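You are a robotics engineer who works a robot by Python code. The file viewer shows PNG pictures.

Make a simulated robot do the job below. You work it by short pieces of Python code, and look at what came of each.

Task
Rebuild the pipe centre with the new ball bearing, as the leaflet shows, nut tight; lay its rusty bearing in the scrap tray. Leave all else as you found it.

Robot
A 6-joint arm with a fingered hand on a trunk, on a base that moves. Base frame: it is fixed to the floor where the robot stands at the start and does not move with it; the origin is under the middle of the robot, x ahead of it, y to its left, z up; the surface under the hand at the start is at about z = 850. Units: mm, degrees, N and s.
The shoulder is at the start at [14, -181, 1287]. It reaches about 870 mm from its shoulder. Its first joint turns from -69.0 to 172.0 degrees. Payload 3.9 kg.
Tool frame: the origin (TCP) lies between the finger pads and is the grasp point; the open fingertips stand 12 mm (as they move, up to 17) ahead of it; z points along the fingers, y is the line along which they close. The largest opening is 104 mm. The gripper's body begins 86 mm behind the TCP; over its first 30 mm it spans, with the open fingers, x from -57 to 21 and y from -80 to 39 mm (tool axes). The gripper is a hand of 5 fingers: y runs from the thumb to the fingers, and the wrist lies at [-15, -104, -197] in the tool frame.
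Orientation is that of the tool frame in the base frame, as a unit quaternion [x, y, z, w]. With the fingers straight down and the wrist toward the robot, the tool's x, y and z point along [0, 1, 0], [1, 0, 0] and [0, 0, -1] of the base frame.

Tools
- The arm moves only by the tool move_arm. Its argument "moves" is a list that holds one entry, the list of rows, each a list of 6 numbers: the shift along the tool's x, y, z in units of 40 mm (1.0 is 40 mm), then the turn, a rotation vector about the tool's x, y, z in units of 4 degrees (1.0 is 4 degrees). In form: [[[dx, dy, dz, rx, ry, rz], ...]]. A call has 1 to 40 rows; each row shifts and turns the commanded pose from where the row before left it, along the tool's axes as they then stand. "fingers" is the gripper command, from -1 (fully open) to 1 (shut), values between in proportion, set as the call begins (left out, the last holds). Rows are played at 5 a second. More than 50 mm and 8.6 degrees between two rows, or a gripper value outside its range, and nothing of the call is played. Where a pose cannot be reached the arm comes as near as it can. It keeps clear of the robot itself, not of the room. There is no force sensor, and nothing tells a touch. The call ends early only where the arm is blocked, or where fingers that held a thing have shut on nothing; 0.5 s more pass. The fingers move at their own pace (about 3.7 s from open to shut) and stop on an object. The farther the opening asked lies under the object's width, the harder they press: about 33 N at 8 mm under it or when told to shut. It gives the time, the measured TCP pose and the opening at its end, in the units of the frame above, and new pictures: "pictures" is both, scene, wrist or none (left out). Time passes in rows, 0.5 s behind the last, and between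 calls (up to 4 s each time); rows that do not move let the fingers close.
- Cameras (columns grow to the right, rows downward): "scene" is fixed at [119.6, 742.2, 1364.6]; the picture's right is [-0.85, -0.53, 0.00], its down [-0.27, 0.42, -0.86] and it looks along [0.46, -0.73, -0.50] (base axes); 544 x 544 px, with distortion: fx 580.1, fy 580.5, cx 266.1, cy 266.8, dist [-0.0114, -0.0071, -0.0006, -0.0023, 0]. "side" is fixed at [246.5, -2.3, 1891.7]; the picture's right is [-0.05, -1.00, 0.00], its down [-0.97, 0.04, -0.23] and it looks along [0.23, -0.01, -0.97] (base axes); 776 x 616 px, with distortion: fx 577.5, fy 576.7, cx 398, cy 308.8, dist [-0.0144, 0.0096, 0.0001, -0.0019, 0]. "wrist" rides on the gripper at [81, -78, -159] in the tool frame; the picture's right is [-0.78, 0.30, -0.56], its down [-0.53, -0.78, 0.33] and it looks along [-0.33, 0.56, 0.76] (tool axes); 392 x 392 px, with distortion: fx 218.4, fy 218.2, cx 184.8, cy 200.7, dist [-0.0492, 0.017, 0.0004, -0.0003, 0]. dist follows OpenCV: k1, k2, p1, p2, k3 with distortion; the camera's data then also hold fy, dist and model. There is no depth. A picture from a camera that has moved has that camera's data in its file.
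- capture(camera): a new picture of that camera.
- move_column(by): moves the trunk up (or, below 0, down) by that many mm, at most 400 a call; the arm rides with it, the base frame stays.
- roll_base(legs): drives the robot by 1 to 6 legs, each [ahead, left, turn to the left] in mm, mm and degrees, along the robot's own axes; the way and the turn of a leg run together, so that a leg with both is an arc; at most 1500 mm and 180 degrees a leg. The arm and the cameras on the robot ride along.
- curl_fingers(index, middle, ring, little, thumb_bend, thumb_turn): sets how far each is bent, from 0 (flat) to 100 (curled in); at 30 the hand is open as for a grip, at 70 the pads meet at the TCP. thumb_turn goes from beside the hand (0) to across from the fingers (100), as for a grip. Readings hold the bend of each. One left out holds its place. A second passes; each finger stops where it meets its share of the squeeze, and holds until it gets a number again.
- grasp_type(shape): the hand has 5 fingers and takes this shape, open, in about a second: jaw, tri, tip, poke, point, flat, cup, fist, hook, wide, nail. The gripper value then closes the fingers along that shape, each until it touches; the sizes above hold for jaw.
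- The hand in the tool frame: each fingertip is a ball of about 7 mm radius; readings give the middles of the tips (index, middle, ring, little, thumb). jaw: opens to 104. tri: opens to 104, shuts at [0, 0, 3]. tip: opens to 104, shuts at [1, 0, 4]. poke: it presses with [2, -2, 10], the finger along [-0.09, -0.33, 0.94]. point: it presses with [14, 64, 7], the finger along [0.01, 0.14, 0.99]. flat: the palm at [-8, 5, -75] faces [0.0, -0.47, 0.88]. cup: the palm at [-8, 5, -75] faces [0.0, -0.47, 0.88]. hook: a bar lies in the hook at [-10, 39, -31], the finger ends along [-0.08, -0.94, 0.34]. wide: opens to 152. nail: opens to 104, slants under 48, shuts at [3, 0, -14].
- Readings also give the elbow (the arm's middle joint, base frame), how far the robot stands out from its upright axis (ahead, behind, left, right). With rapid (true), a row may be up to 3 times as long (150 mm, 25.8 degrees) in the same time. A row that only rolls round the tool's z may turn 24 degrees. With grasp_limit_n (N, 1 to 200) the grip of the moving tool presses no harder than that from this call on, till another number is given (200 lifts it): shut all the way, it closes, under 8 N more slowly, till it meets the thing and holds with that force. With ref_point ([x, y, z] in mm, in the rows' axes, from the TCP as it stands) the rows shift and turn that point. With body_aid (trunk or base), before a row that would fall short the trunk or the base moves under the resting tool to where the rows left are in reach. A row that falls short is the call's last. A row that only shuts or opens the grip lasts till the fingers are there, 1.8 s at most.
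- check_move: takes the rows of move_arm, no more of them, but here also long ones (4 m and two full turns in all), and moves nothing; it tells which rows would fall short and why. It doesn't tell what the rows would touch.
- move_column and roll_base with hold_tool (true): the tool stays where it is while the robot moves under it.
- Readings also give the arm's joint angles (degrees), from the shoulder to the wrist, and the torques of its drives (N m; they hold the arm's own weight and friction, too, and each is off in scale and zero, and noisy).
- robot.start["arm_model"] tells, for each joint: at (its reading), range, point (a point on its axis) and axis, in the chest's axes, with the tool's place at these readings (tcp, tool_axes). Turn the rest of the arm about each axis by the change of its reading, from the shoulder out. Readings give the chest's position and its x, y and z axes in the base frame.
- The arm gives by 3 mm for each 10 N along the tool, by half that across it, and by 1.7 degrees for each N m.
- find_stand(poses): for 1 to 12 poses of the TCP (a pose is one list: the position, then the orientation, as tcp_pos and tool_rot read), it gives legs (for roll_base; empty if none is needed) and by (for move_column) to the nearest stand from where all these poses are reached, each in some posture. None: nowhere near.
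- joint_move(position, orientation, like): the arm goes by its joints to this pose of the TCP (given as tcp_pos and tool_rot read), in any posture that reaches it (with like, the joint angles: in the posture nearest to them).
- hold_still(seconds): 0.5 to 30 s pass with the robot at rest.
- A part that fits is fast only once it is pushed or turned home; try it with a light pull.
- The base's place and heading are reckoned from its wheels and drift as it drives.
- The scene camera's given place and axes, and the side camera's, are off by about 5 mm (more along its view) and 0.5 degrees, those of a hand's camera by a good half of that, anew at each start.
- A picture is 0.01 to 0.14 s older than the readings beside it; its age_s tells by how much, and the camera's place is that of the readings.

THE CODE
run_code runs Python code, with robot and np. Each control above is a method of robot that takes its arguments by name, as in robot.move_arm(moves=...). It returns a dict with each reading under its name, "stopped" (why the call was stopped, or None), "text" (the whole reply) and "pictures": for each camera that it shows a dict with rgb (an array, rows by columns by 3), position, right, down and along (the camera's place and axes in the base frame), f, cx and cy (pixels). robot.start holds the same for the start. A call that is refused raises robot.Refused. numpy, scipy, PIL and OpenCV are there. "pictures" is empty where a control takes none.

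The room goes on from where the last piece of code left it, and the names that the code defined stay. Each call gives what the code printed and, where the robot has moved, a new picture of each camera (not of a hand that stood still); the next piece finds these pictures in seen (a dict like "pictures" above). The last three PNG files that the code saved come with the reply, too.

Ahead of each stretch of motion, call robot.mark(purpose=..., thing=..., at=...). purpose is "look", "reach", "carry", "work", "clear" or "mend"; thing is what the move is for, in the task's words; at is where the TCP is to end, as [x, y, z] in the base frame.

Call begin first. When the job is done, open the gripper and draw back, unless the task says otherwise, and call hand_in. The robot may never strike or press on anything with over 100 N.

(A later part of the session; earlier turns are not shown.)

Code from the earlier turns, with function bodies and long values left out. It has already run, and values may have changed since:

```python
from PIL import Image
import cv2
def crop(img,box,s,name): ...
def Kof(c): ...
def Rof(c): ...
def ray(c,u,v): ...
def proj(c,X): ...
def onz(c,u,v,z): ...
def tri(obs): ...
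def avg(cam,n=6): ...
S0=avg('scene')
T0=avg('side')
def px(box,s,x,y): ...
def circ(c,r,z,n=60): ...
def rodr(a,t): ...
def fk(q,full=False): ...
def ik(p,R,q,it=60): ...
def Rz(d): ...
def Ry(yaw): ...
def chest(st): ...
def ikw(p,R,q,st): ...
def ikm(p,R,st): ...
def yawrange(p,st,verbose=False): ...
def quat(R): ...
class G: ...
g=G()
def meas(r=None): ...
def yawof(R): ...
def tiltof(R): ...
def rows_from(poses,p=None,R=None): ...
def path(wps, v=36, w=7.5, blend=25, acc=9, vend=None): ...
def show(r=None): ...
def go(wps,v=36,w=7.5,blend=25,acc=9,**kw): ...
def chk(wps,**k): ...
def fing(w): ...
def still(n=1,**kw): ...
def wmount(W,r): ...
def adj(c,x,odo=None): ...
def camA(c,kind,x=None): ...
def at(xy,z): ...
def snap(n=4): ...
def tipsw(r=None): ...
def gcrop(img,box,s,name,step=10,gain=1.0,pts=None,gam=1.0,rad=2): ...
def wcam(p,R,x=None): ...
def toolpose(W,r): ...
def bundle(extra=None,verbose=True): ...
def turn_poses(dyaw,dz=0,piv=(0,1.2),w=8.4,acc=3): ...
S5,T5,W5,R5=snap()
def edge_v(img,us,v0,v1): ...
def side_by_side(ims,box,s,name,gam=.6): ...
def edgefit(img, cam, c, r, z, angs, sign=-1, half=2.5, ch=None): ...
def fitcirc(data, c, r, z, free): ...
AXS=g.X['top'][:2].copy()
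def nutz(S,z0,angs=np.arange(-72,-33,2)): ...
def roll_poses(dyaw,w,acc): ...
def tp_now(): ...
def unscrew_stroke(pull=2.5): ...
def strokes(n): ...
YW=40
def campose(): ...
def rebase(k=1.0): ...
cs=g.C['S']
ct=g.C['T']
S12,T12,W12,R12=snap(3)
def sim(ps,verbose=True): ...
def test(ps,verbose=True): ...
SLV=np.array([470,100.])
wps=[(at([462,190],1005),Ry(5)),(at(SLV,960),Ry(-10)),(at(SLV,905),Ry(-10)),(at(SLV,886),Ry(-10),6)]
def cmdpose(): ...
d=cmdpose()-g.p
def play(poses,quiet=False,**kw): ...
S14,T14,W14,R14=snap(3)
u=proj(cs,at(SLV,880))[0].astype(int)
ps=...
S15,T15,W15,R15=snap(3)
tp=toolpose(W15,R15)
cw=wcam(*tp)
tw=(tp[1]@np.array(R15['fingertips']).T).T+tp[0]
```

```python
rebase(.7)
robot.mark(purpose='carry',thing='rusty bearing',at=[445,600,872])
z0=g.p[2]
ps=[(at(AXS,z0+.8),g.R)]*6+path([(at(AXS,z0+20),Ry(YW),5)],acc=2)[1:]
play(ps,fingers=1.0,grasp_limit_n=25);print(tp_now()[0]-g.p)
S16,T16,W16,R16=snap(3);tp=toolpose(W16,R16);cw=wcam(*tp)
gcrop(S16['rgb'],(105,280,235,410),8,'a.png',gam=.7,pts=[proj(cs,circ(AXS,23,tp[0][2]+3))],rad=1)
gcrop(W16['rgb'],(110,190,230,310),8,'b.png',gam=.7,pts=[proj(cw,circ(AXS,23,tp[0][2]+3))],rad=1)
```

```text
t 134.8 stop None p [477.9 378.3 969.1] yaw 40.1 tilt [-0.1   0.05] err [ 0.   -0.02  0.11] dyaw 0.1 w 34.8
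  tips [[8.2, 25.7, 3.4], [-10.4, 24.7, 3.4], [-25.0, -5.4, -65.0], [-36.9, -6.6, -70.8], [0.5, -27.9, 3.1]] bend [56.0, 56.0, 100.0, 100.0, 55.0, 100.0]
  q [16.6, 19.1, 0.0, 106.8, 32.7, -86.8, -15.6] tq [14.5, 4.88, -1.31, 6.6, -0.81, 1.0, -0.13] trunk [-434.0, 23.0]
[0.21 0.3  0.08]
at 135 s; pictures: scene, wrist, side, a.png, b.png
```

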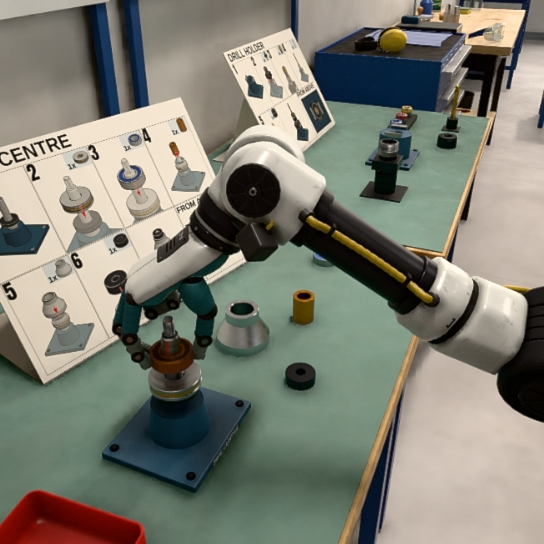

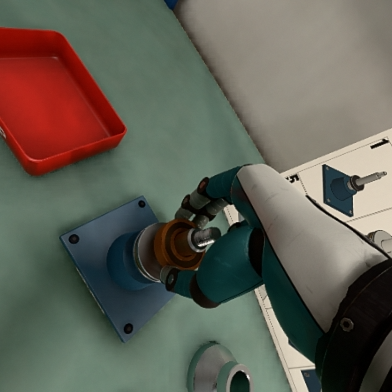

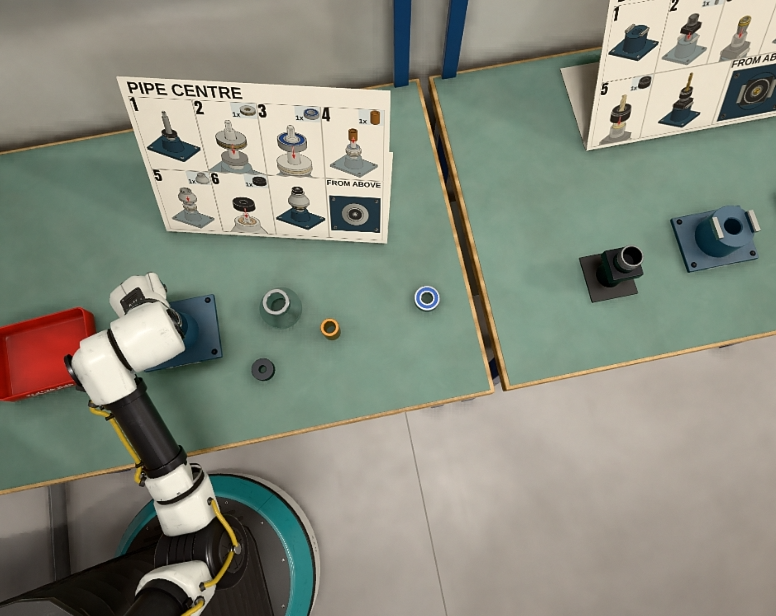

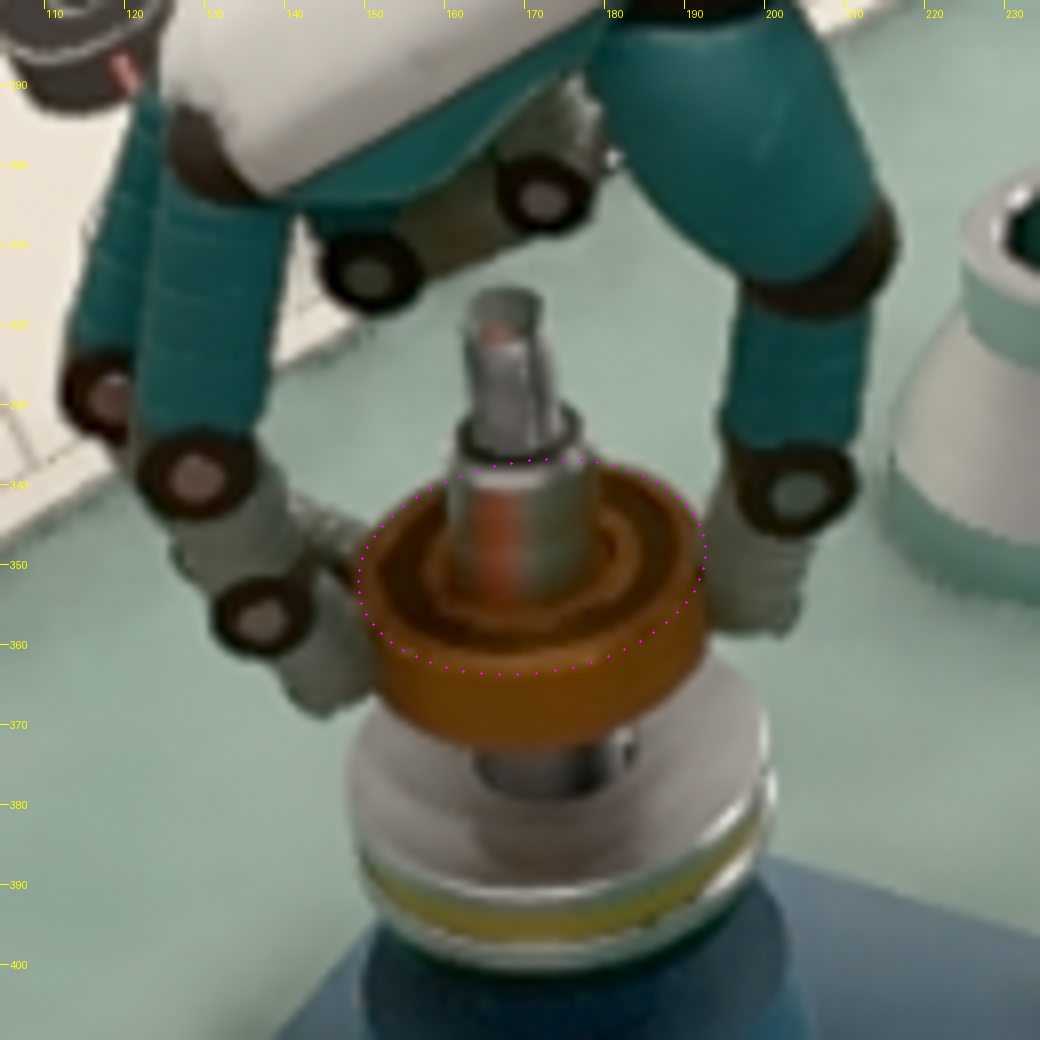

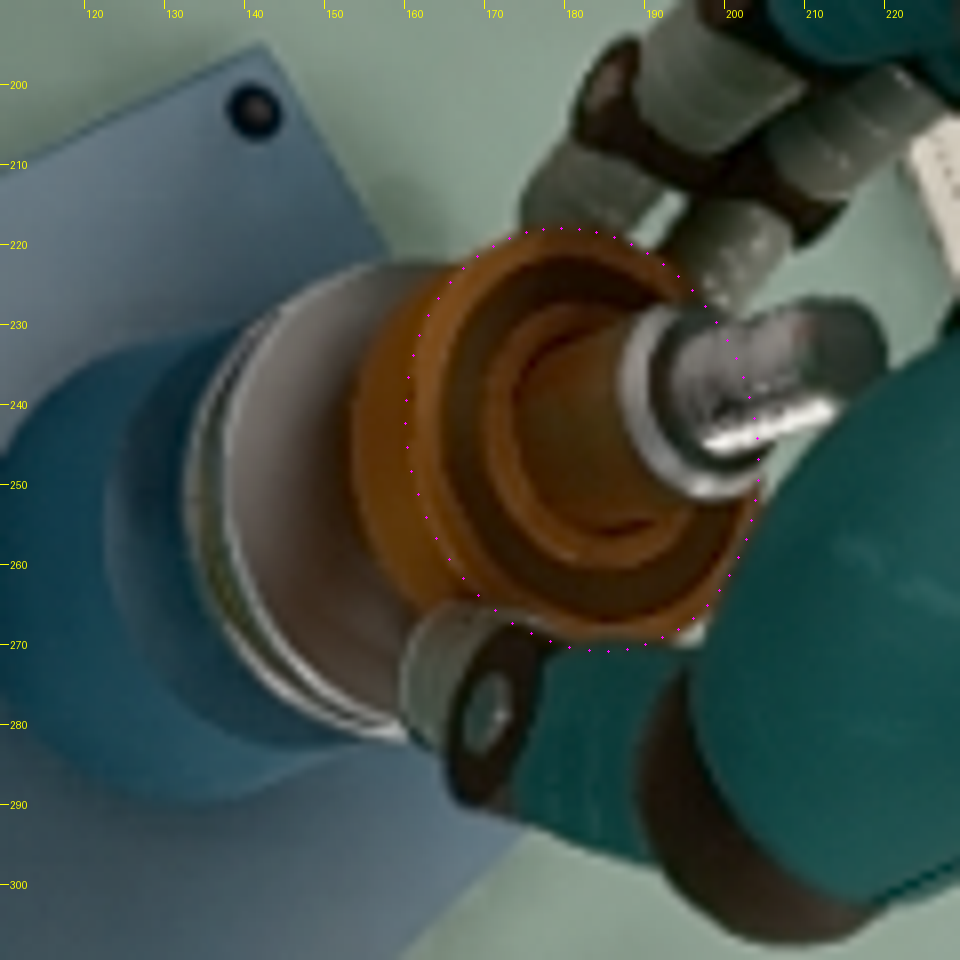

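```python
gcrop(W5['rgb'],(120,90,220,205),9,'a.png',gam=.8)
gcrop(W12['rgb'],(0,75,115,210),8,'b.png',gam=.8)
gcrop(S0['rgb'],(0,480,160,544),7,'c.png',gam=.8)
```

```text
at 135 s; pictures: a.png, b.png, c.png
```

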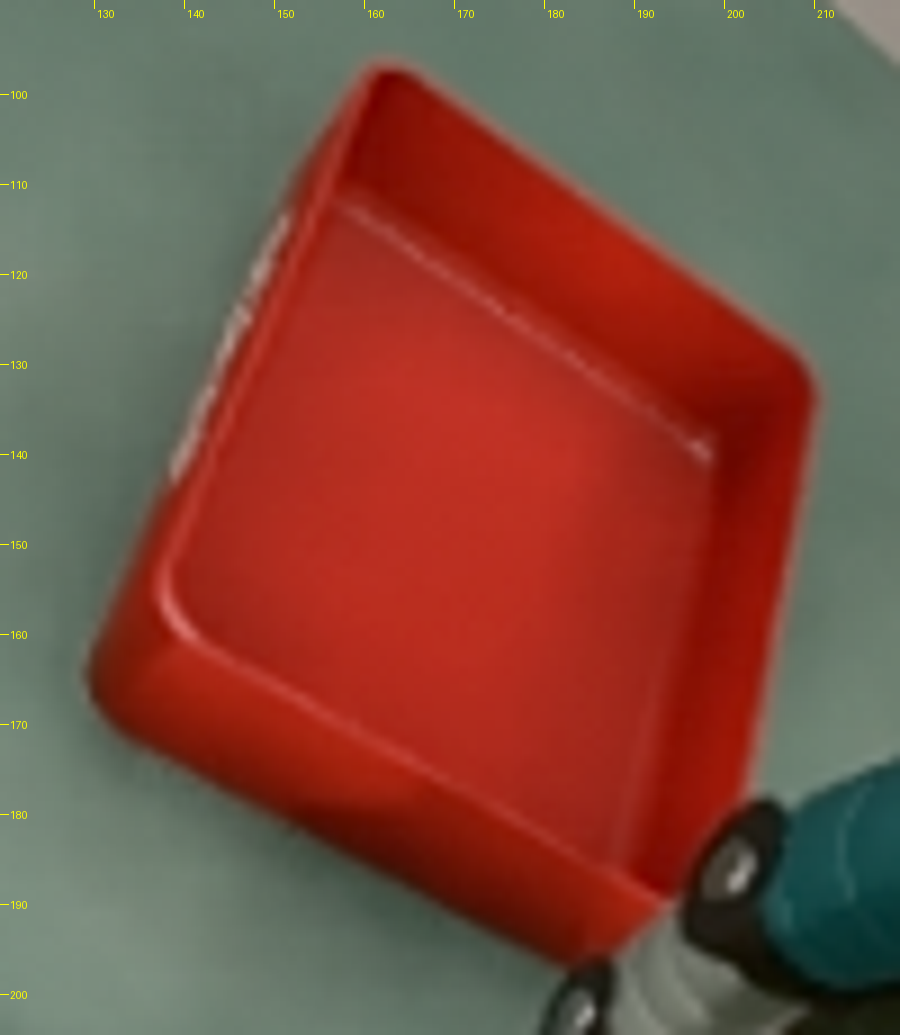

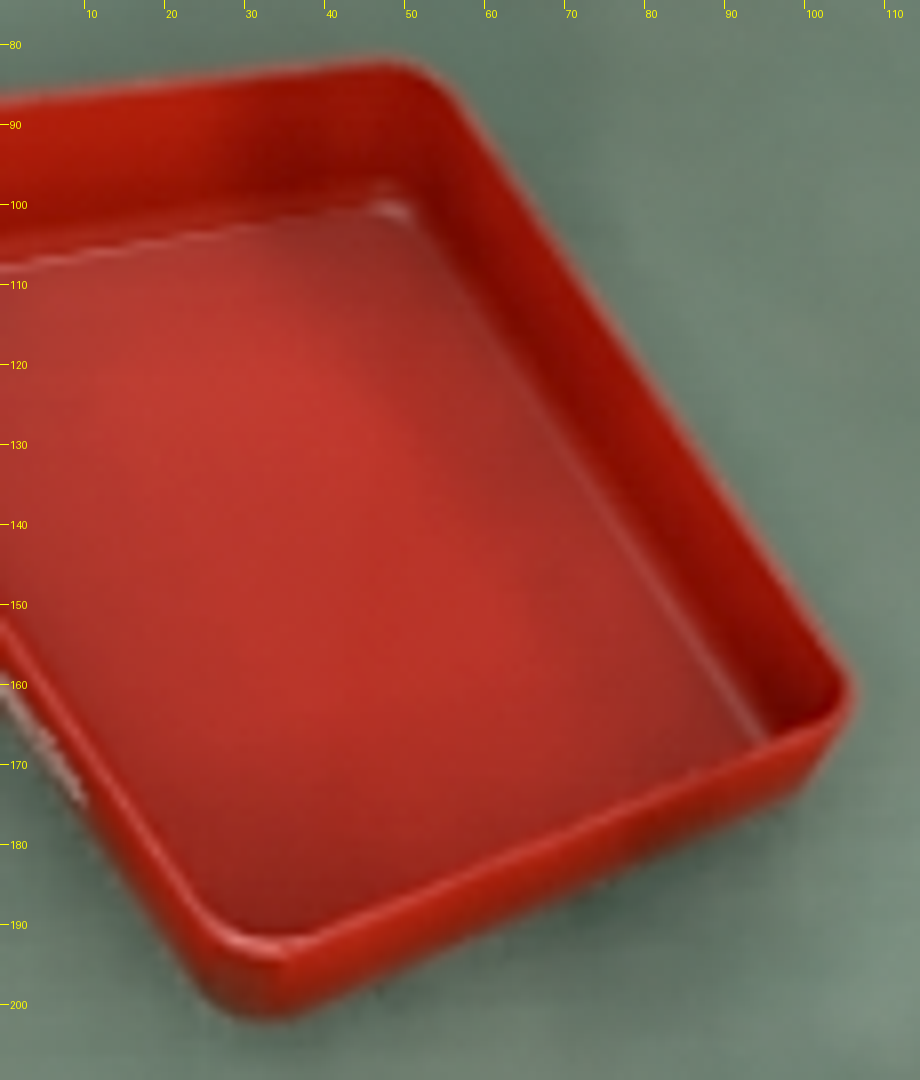

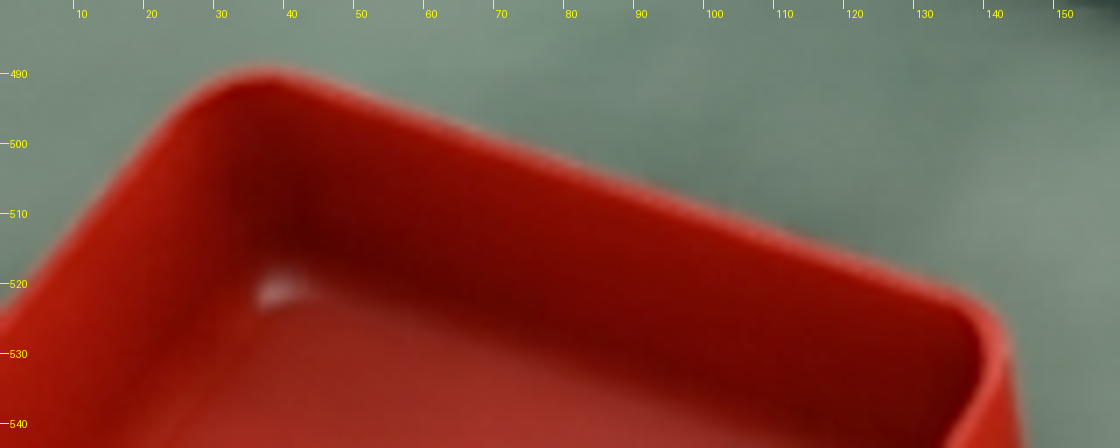

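```python
c5=wcam(*toolpose(W5,R5));c12=wcam(*toolpose(W12,R12))
FRc=tri([(c5,*px((120,90),9,168,615)),(c12,*px((0,75),8,250,942)),(cs,*px((0,480),7,985,318)),(ct,*px((0,290),7,638,590))]);print(FRc)
BRc=tri([(c12,*px((0,75),8,850,700)),(cs,*px((0,480),7,250,72)),(ct,*px((0,290),7,570,128))]);print(BRc)
BLc=tri([(c5,*px((120,90),9,812,378)),(c12,*px((0,75),8,420,68))]);print(BLc)
print('floor',tri([(c5,*px((120,90),9,702,450)),(c12,*px((0,75),8,392,209)),(ct,*px((0,290),7,48,336))]))
TR=(FRc[0]+BLc[0])[:2]/2;print(TR,np.degrees(np.arctan2(*(BLc[0]-BRc[0])[1::-1])))
# rectify label
a=FRc[0].copy();d=(BLc[0]-BRc[0]);d[2]=0;d/=np.linalg.norm(d);n=np.array([-d[1],d[0],0])
uu,vv=np.meshgrid(np.linspace(150,0,900),np.linspace(890,850,240));ims=[]
for cam,img in((ct,T0['rgb']),(c5,W5['rgb'])):
    X=a+n*4+uu[...,None]*d;X[...,2]=vv;q=proj(cam,X.reshape(-1,3)).reshape(240,900,2).astype(np.float32)
    ims.append(cv2.remap(img,q[...,0],q[...,1],cv2.INTER_CUBIC))
Image.fromarray(np.vstack(ims)).save('a.png')
TD=TR-d[:2]*8
wps=[(at(AXS,1005),Ry(YW),8),(at(AXS,1046),Ry(YW),14),(at(AXS*.55+TD*.45,1046),Ry(60)),(at(TD,965),Ry(85)),(at(TD,890),Ry(90)),(at(TD,867),Ry(90),6)]
ps=path(wps,v=32,blend=14,acc=7);test(ps)
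```

```text
(array([404.23, 515.1 , 891.68]), [array([ 0.38, -0.67]), array([0.12, 0.5 ]), array([1.18, 0.95]), array([ 0.1 , -0.84])])
(array([520.77, 542.1 , 891.65]), [array([-0.2 ,  0.71]), array([-1.82, -0.64]), array([-0.05,  0.52])])
(array([486.87, 706.55, 884.57]), [array([-0.1 , -0.04]), array([ 0.14, -0.04])])
floor (array([479.68, 691.7 , 857.24]), [array([0.09, 0.05]), array([0.34, 0.25]), array([-0.28,  0.36])])
[445.55 610.82] 101.64631016440555
[478. 378. 973.] 40 True [ 16.  20.   0. 107.  34. -87. -15.] dq 1 sv 0.37
[478. 378. 981.] 40 True [ 17.  20.   0. 108.  34. -88. -14.] dq 1 sv 0.36
[478. 378. 988.] 40 True [ 17.  21.   0. 108.  34. -89. -14.] dq 1 sv 0.35
[478. 378. 996.] 40 True [ 18.  21.   0. 109.  35. -90. -13.] dq 1 sv 0.35
[ 478.  378. 1004.] 40 True [ 19.  21.   0. 110.  35. -91. -13.] dq 1 sv 0.34
[ 478.  378. 1014.] 40 True [ 20.  22.   0. 111.  36. -92. -12.] dq 1 sv 0.33
[ 478.  378. 1028.] 40 True [ 21.  22.   0. 112.  36. -94. -11.] dq 2 sv 0.32
[ 478.  381. 1041.] 40 True [ 22.  22.   0. 112.  37. -96. -10.] dq 2 sv 0.31
[ 476.  396. 1046.] 43 True [ 24.  20.   0. 112.  37. -99. -13.] dq 3 sv 0.32
[ 472.  418. 1046.] 48 True [  25.   16.    0.  111.   35. -101.  -17.] dq 4 sv 0.33
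[ 468.  447. 1046.] 54 True [  27.   11.    0.  110.   34. -104.  -23.] dq 6 sv 0.34
[ 464.  478. 1044.] 60 True [  29.    5.    0.  108.   32. -106.  -29.] dq 6 sv 0.36
[ 461.  505. 1029.] 65 True [  30.    1.    0.  104.   30. -106.  -35.] dq 6 sv 0.38
[ 457.  531. 1012.] 70 True [  30.   -3.    0.  100.   28. -105.  -41.] dq 6 sv 0.41
[454. 557. 995.] 76 True [  31.   -6.    0.   96.   26. -104.  -47.] dq 6 sv 0.43
[450. 582. 979.] 81 True [  31.   -9.    0.   91.   25. -103.  -52.] dq 6 sv 0.45
[447. 602. 956.] 85 True [  32.  -11.    0.   85.   24. -100.  -58.] dq 6 sv 0.44
[447. 603. 930.] 87 True [ 31. -11.   0.  81.  25. -97. -61.] dq 4 sv 0.42
[447. 603. 909.] 89 True [ 31. -10.   0.  78.  26. -95. -64.] dq 3 sv 0.40
[447. 603. 896.] 90 True [ 31. -10.   0.  76.  26. -93. -66.] dq 2 sv 0.39
[447. 603. 888.] 90 True [ 31. -10.   0.  74.  26. -92. -66.] dq 1 sv 0.38
[447. 603. 882.] 90 True [ 31. -10.   0.  73.  26. -91. -67.] dq 1 sv 0.37
[447. 603. 877.] 90 True [ 31. -10.   0.  72.  27. -90. -68.] dq 1 sv 0.37
[447. 603. 871.] 90 True [ 31.  -9.   0.  71.  27. -89. -68.] dq 1 sv 0.36
[447. 603. 867.] 90 True [ 31.  -9.   0.  71.  27. -89. -68.] dq 1 sv 0.36
every row is in reach
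at 135 s; pictures: scene, wrist, side, a.png
```

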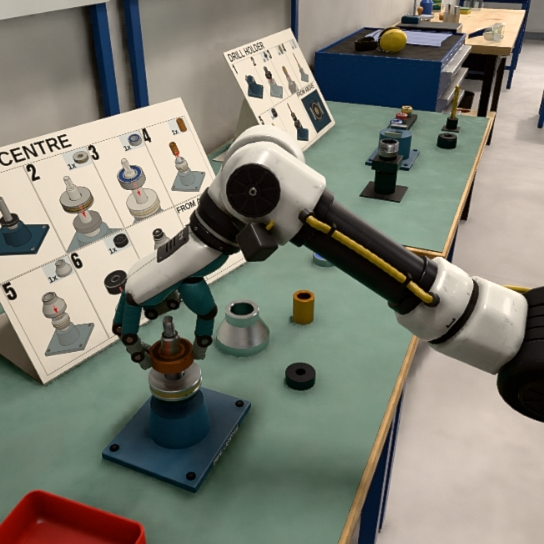

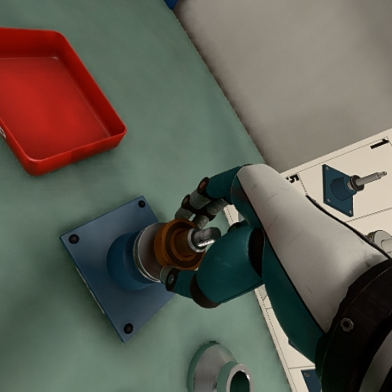

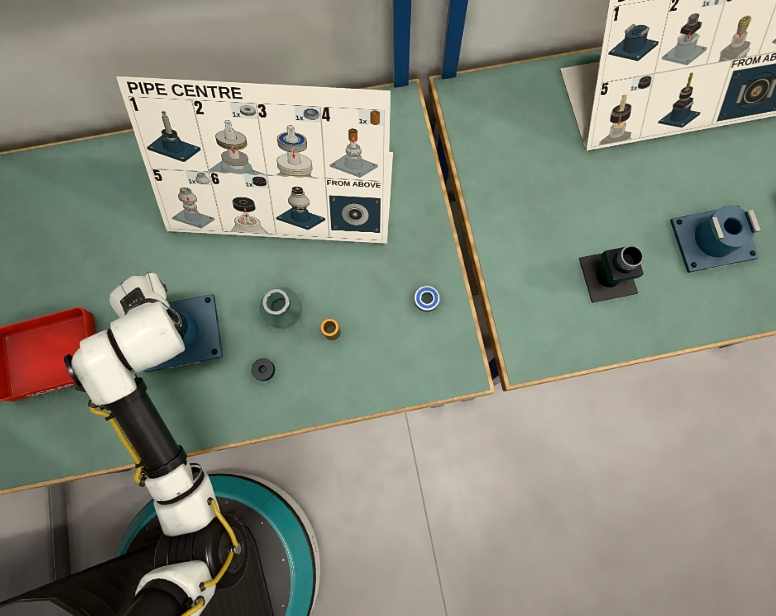

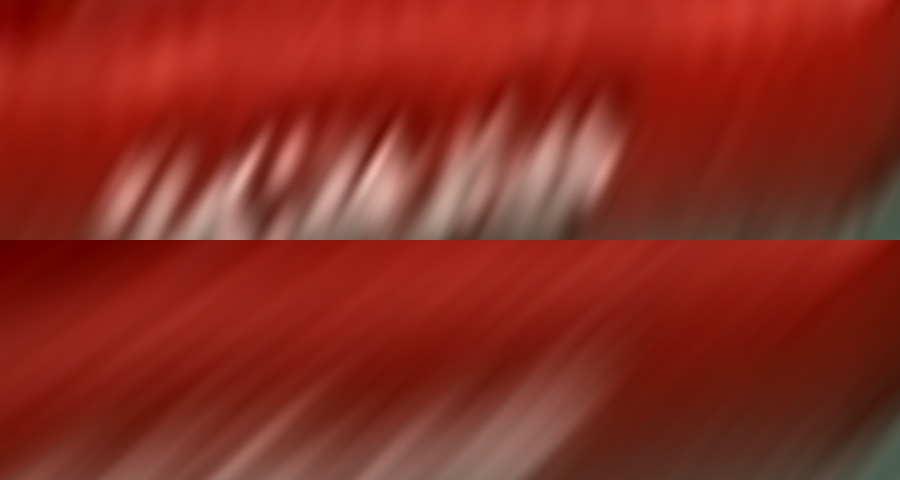

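```python
robot.mark(purpose='carry',thing='rusty bearing',at=[447,603,866])
wps[-1]=(at(TD,866.5),Ry(90),6)
go(wps,v=32,blend=14,acc=7);print(tp_now()[0]-g.p)
S17,T17,W17,R17=snap(3)
gcrop(W17['rgb'],(110,170,240,310),7,'a.png',gam=.7)
gcrop(S17['rgb'],(135,305,210,405),10,'b.png',gam=.7)
```

```text
t 140.1 stop None p [447.6 605.4 865.8] yaw 89.9 tilt [-0.23  0.34] err [ 0.43  2.41 -0.7 ] dyaw -0.1 w 34.1
  tips [[8.2, 25.7, 3.4], [-9.4, 26.3, 4.0], [-25.0, -5.4, -65.0], [-36.9, -6.6, -70.8], [0.2, -27.8, 2.9]] bend [56.0, 56.0, 100.0, 100.0, 55.0, 100.0]
  q [31.1, -9.7, 0.0, 70.4, 26.4, -88.3, -68.0] tq [16.92, -3.02, -1.45, 6.37, -0.09, 0.41, -0.18] trunk [-434.0, 23.0]
[ 1.21  1.91 -0.54]
at 140 s; pictures: scene, wrist, side, a.png, b.png
```

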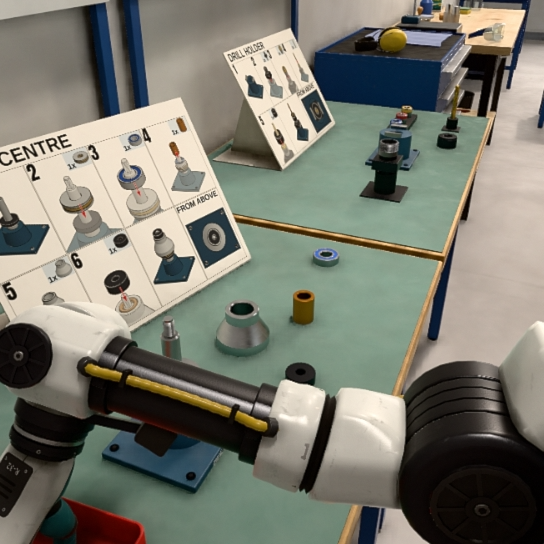

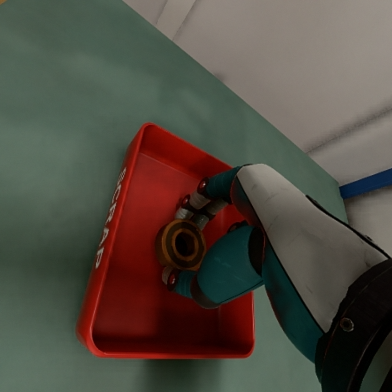

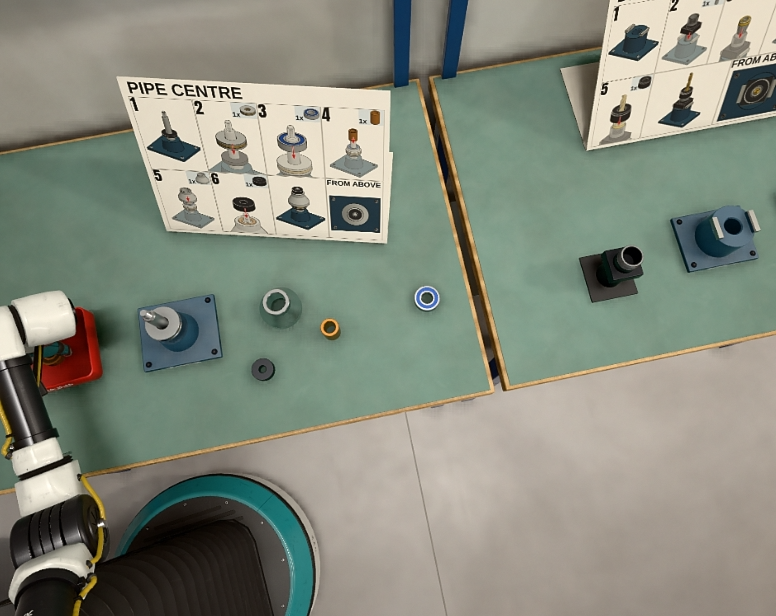

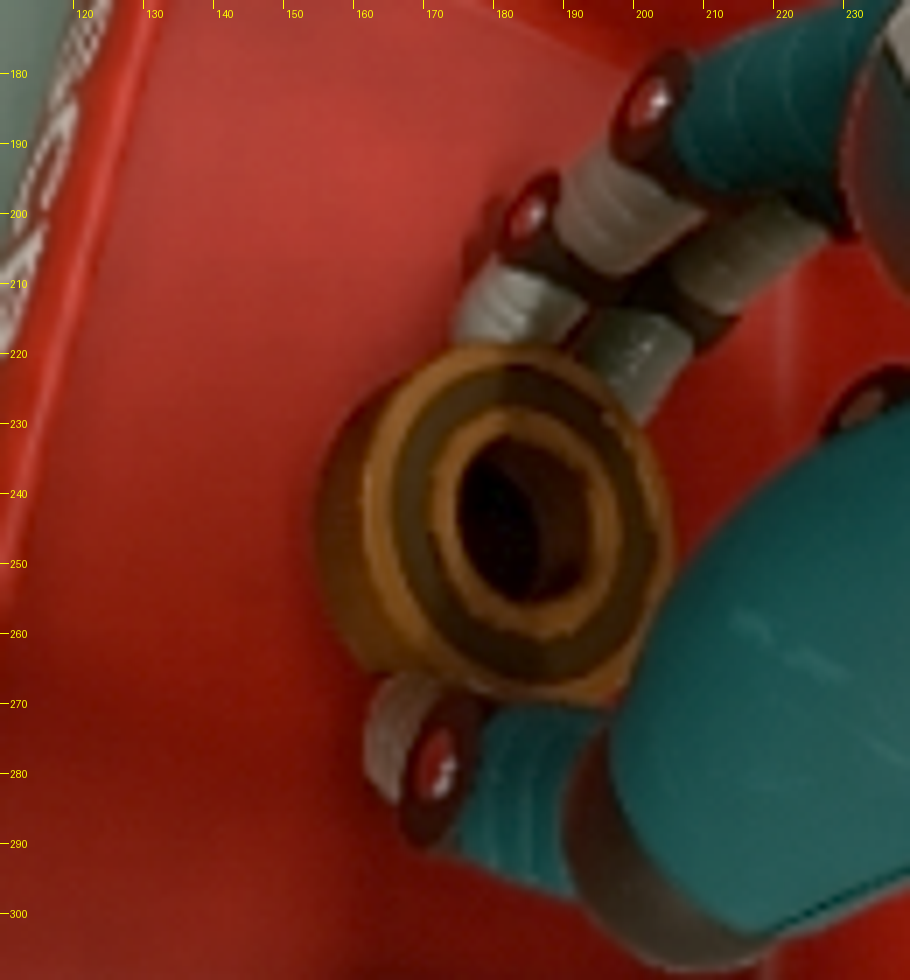

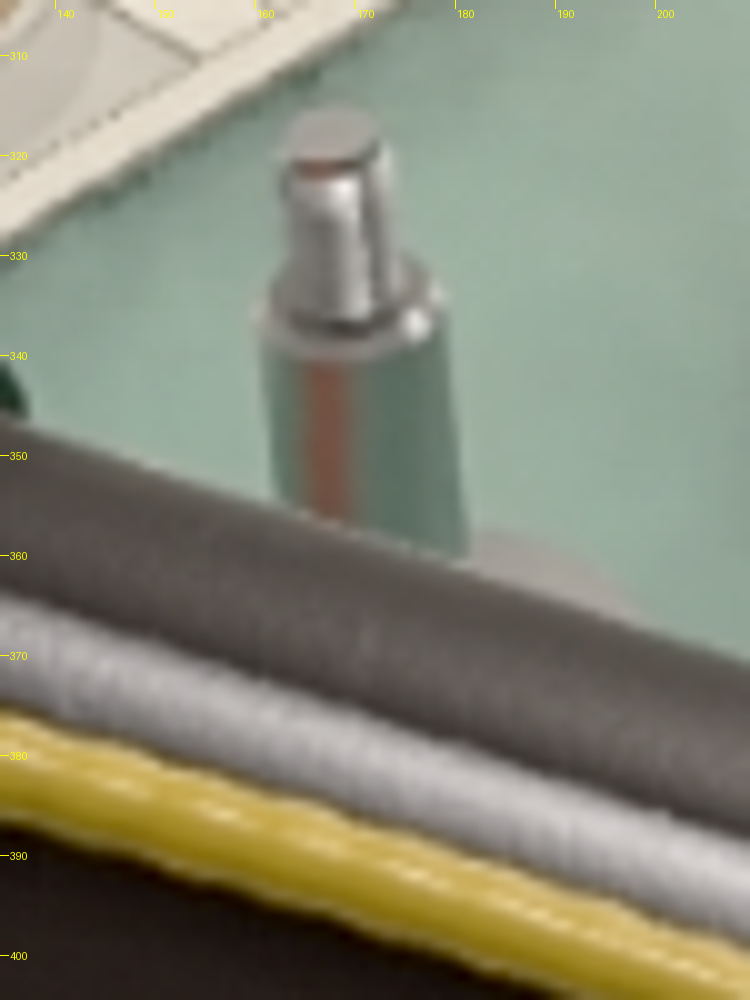

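```python
BRG=g.X['brg'][:2].copy()
rebase(.4);TDn=g.p[:2].copy()
wps=[(at(TDn,975),Ry(86)),(at([462,500],1050),Ry(58)),(at([485,300],1050),Ry(10)),(at(BRG+[-8,45],950),Ry(-36)),(at(BRG,905),Ry(-40)),(at(BRG,884),Ry(-40),12)]
ps=[(g.p,g.R)]+path(wps,blend=22);test(ps+[(at(BRG,872),Ry(-40)),(at(BRG,860),Ry(-40))]);print(len(ps))
```

```text
[448. 604. 866.] 90 True [ 31.  -9.   0.  70.  27. -88. -69.] dq 1 sv 0.35
[448. 604. 871.] 90 True [ 31.  -9.   0.  71.  27. -89. -68.] dq 1 sv 0.36
[448. 604. 885.] 89 True [ 31. -10.   0.  73.  26. -91. -66.] dq 3 sv 0.38
[448. 604. 907.] 89 True [ 31. -10.   0.  77.  26. -94. -64.] dq 4 sv 0.40
[448. 604. 938.] 87 True [ 32. -11.   0.  82.  25. -98. -60.] dq 5 sv 0.42
[448. 600. 972.] 85 True [  33.  -11.    0.   87.   25. -102.  -56.] dq 5 sv 0.44
[452. 575. 996.] 78 True [  32.   -9.    0.   94.   25. -104.  -49.] dq 7 sv 0.44
[ 455.  548. 1016.] 71 True [  31.   -6.    0.   99.   25. -105.  -41.] dq 7 sv 0.41
[ 459.  520. 1035.] 63 True [  31.   -2.    0.  104.   26. -106.  -34.] dq 7 sv 0.38
[ 463.  492. 1049.] 56 True [  30.    1.    0.  108.   26. -106.  -27.] dq 7 sv 0.36
[ 466.  461. 1050.] 49 True [  28.    6.    0.  111.   26. -104.  -20.] dq 7 sv 0.34
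[ 470.  431. 1050.] 41 True [  26.   11.    0.  113.   27. -102.  -14.] dq 7 sv 0.33
[ 473.  400. 1050.] 34 True [  23.   15.    0.  114.   27. -100.   -7.] dq 7 sv 0.31
[ 477.  369. 1050.] 27 True [ 21.  20.   0. 115.  27. -97.   0.] dq 7 sv 0.30
[ 481.  339. 1050.] 19 True [ 19.  25.   0. 115.  27. -95.   8.] dq 7 sv 0.29
[ 484.  307. 1049.] 12 True [ 17.  30.   0. 115.  26. -93.  15.] dq 7 sv 0.27
[ 487.  273. 1042.] 6 True [ 14.  36.   0. 114.  28. -88.  21.] dq 6 sv 0.26
[ 491.  239. 1032.] 2 True [ 11.  42.   0. 112.  30. -83.  27.] dq 6 sv 0.24
[ 494.  206. 1021.] -3 True [  8.  47.   0. 109.  31. -78.  31.] dq 5 sv 0.23
[ 497.  172. 1011.] -8 True [  5.  51.   0. 105.  32. -74.  36.] dq 4 sv 0.22
[ 500.  138. 1001.] -13 True [  3.  54.   0. 101.  32. -70.  39.] dq 4 sv 0.22
[503. 104. 991.] -17 True [  3.  55.   0.  97.  32. -67.  42.] dq 5 sv 0.22
[506.  71. 981.] -22 True [  3.  56.   0.  91.  32. -65.  43.] dq 5 sv 0.22
[509.  37. 970.] -27 True [  5.  55.   0.  85.  31. -63.  43.] dq 6 sv 0.23
[512.   3. 960.] -31 True [  8.  54.   0.  77.  30. -62.  42.] dq 8 sv 0.23
[516. -29. 947.] -36 True [ 13.  52.   0.  68.  28. -59.  40.] dq 9 sv 0.23
[519. -52. 928.] -38 True [ 19.  50.   0.  58.  26. -55.  36.] dq 10 sv 0.21
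[522. -67. 912.] -39 True [ 24.  48.   0.  49.  24. -51.  33.] dq 9 sv 0.18
[523. -73. 900.] -40 True [ 28.  46.   0.  42.  23. -48.  30.] dq 7 sv 0.15
[523. -75. 889.] -40 True [ 30.  45.   0.  37.  22. -46.  28.] dq 5 sv 0.13
[523. -75. 884.] -40 True [ 31.  45.   0.  35.  21. -44.  28.] dq 2 sv 0.12
[523. -75. 872.] -40 True [ 35.  43.   0.  29.  20. -41.  25.] dq 6 sv 0.08
[523. -75. 860.] -40 False [ 42.  42.   0.  16.  19. -34.  21.] dq 13 sv 0.01
every row is in reach

31
at 140 s; pictures: scene, wrist, side
```

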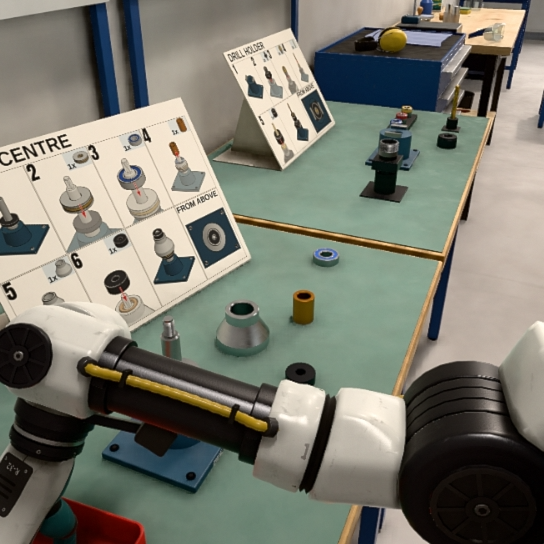

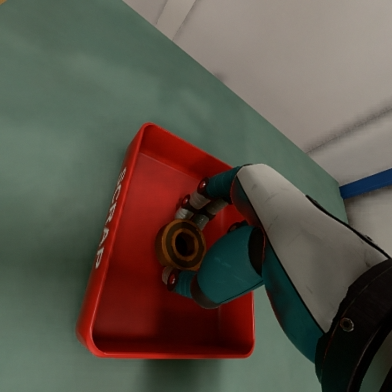

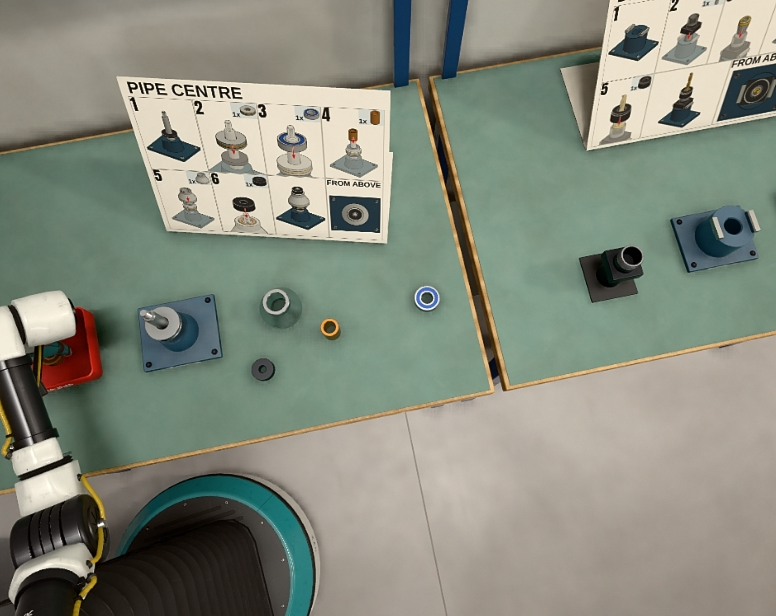

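```python
robot.mark(purpose='reach',thing='new ball bearing',at=[523,-75,863])
play(ps,fingers=fing(62));print(tp_now()[0]-g.p)
S18,T18,W18,R18=snap(4);tp=toolpose(W18,R18);cw=wcam(*tp);tw=(tp[1]@np.array(R18['fingertips']).T).T+tp[0]
gcrop(W18['rgb'],(110,190,230,310),8,'a.png',gam=.7,pts=[proj(cw,circ(BRG,23,865.2)),proj(cw,circ(BRG,10.5,865.2)),proj(cw,circ(BRG,23,851.5))],rad=1)
gcrop(S18['rgb'],(285,205,365,285),11,'b.png',gam=.7,pts=[proj(cs,circ(BRG,23,865.2)),proj(cs,tw)],rad=2)
gcrop(S18['rgb'],(135,305,210,405),10,'c.png',gam=.7)
```

```text
t 149.0 stop None p [521.7 -78.  884.2] yaw -40.1 tilt [0.06 0.15] err [-1.67 -3.1   0.2 ] dyaw -0.1 w 62.6
  tips [[9.2, 37.2, 3.6], [-8.6, 37.2, 4.1], [-24.9, -7.2, -56.2], [-36.7, -8.8, -61.2], [-0.4, -40.3, 2.9]] bend [46.0, 46.0, 95.0, 96.0, 46.0, 100.0]
  q [26.8, 45.7, 0.0, 41.7, 21.8, -46.9, 31.1] tq [11.66, 13.33, -1.42, 4.98, -1.03, 0.69, -0.16] trunk [-434.0, 23.0]
[-1.43 -3.05 -0.29]
at 149 s; pictures: scene, wrist, side, a.png, b.png, c.png
```

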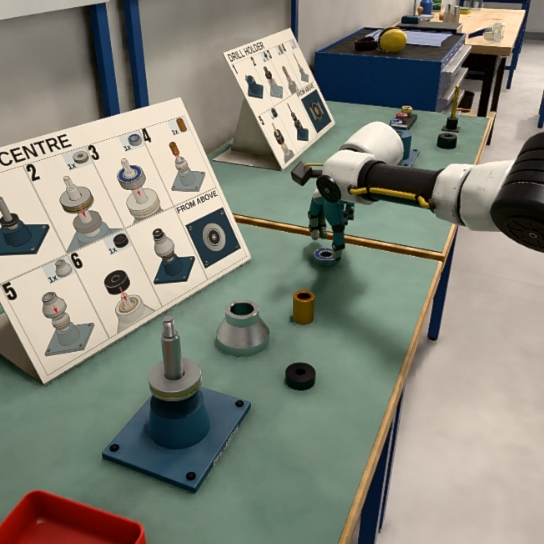

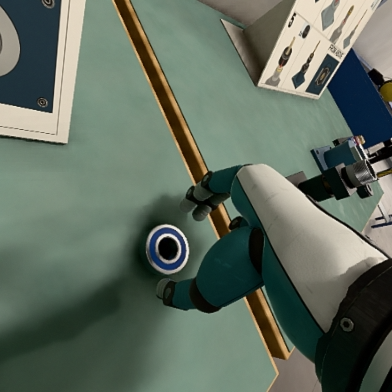

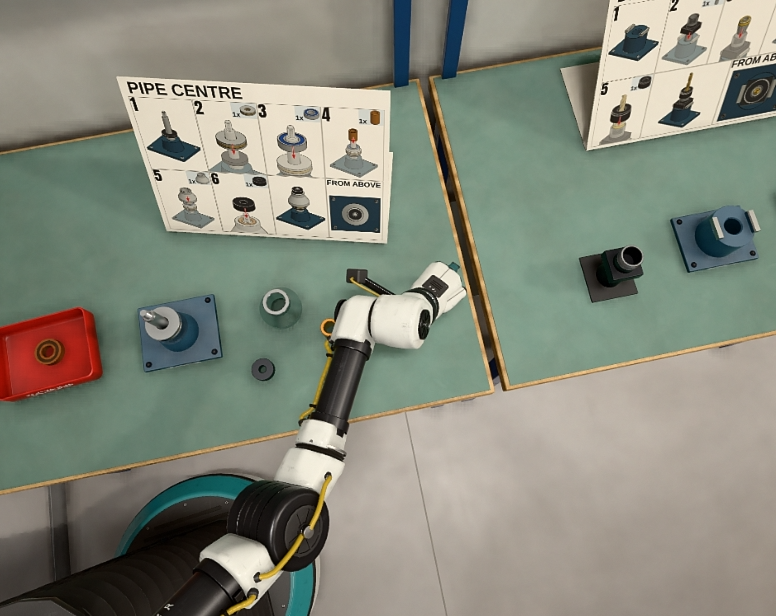

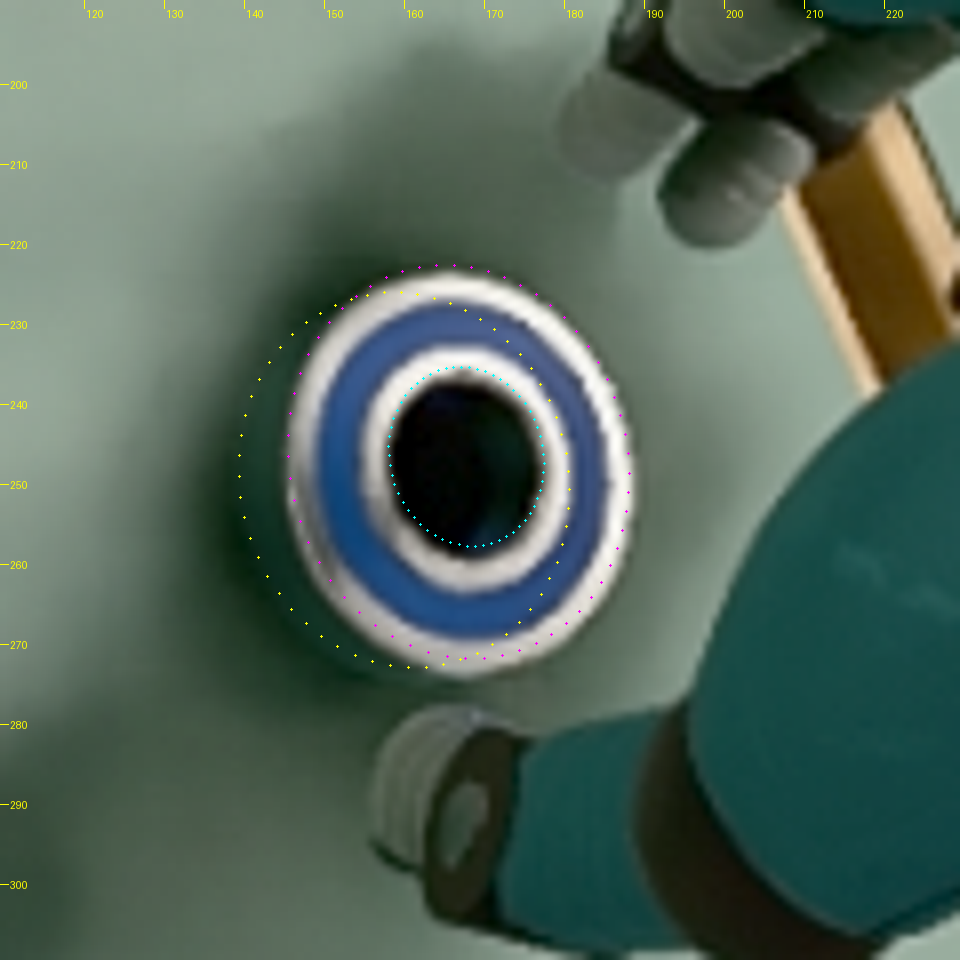

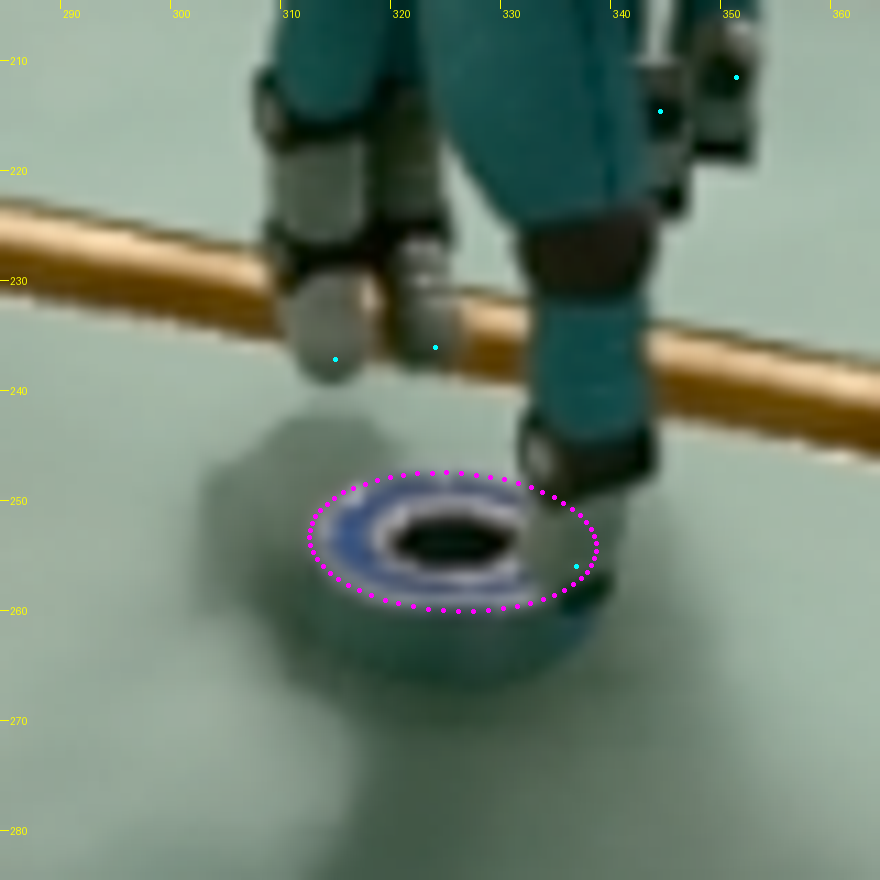

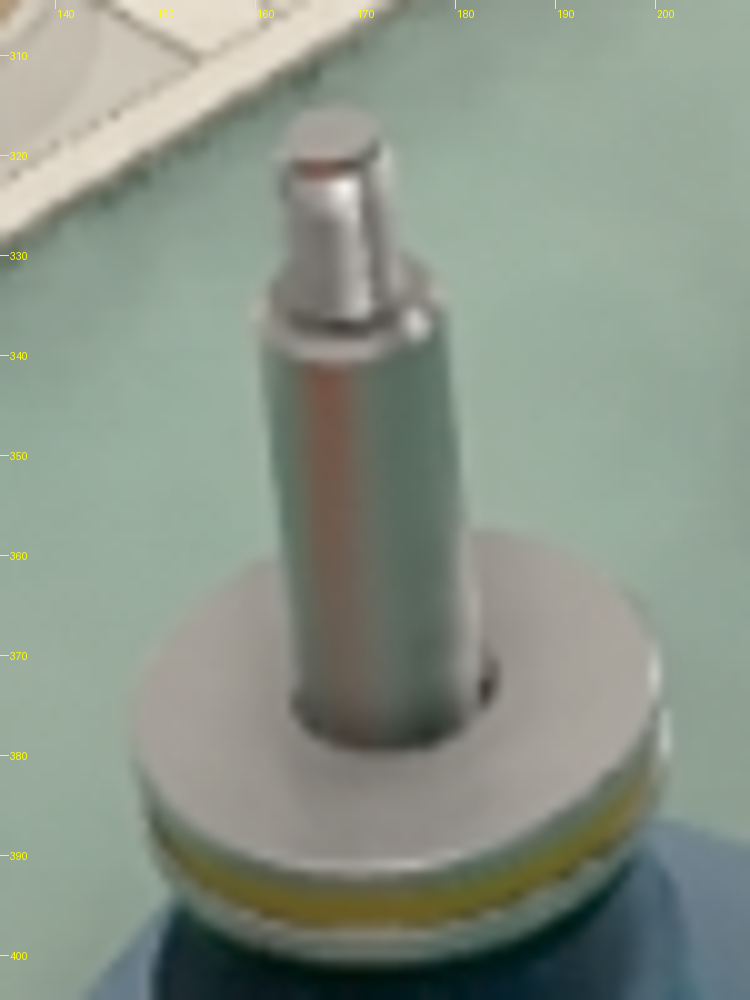

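```python
def bluech(img):
    a=img.astype(float);return a[...,0]
def fit_blue(W,cam,c,z,free='xy',angs=np.arange(0,360,6),ri=14.2,ro=20.0):
    for it in range(3):
        ch=bluech(W['rgb'])
        e1=edgefit(W['rgb'],cam,c,ro,z,angs,sign=-1,half=2.2,ch=ch);e2=edgefit(W['rgb'],cam,c,ri,z,angs,sign=1,half=2.2,ch=ch)
        d1,s1=fitcirc([(cam,e1)],c,ro,z,'xyr');d2,s2=fitcirc([(cam,e2)],c,ri,z,'xyr')
        c=((d1['x']+d2['x'])/2,(d1['y']+d2['y'])/2)
    print(d1,s1,d2,s2);return np.array(c)
BRG=fit_blue(W18,cw,BRG,864.7);print(BRG,tp[0])
rebase(1.0)
ps=path([(at(BRG,862.3),Ry(-40),8)],acc=4);assert test(ps,False)
play(ps);print(tp_now()[0]-g.p)
W19=avg('wrist',3);tp=toolpose(W19,g.last);print(fit_blue(W19,wcam(*tp),BRG,864.7)-tp[0][:2])
```

```text
{'x': 522.11, 'y': -74.97, 'r': 19.65, 'z': 864.7} 0.12 {'x': 522.13, 'y': -75.05, 'r': 14.48, 'z': 864.7} 0.17
[522.12 -75.01] [521.94 -77.95 883.71]
every row is in reach

t 150.4 stop None p [522.3 -74.9 863.8] yaw -39.9 tilt [0.1  0.05] err [0.18 0.11 1.5 ] dyaw 0.1 w 62.6
  tips [[9.2, 37.2, 3.6], [-8.6, 37.2, 4.1], [-24.9, -7.2, -56.2], [-36.7, -8.8, -61.2], [-0.4, -40.3, 2.9]] bend [46.0, 46.0, 95.0, 96.0, 46.0, 100.0]
  q [29.6, 43.5, 0.0, 35.6, 20.1, -42.8, 29.5] tq [12.45, 11.88, -1.44, 4.86, -1.11, 0.75, -0.16] trunk [-434.0, 23.0]
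[0.26 0.73 1.72]
{'x': 522.4, 'y': -75.41, 'r': 19.89, 'z': 864.7} 0.76 {'x': 522.35, 'y': -75.37, 'r': 14.74, 'z': 864.7} 0.26
[-0.01 -1.11]
at 150 s; pictures: scene, wrist, side
```

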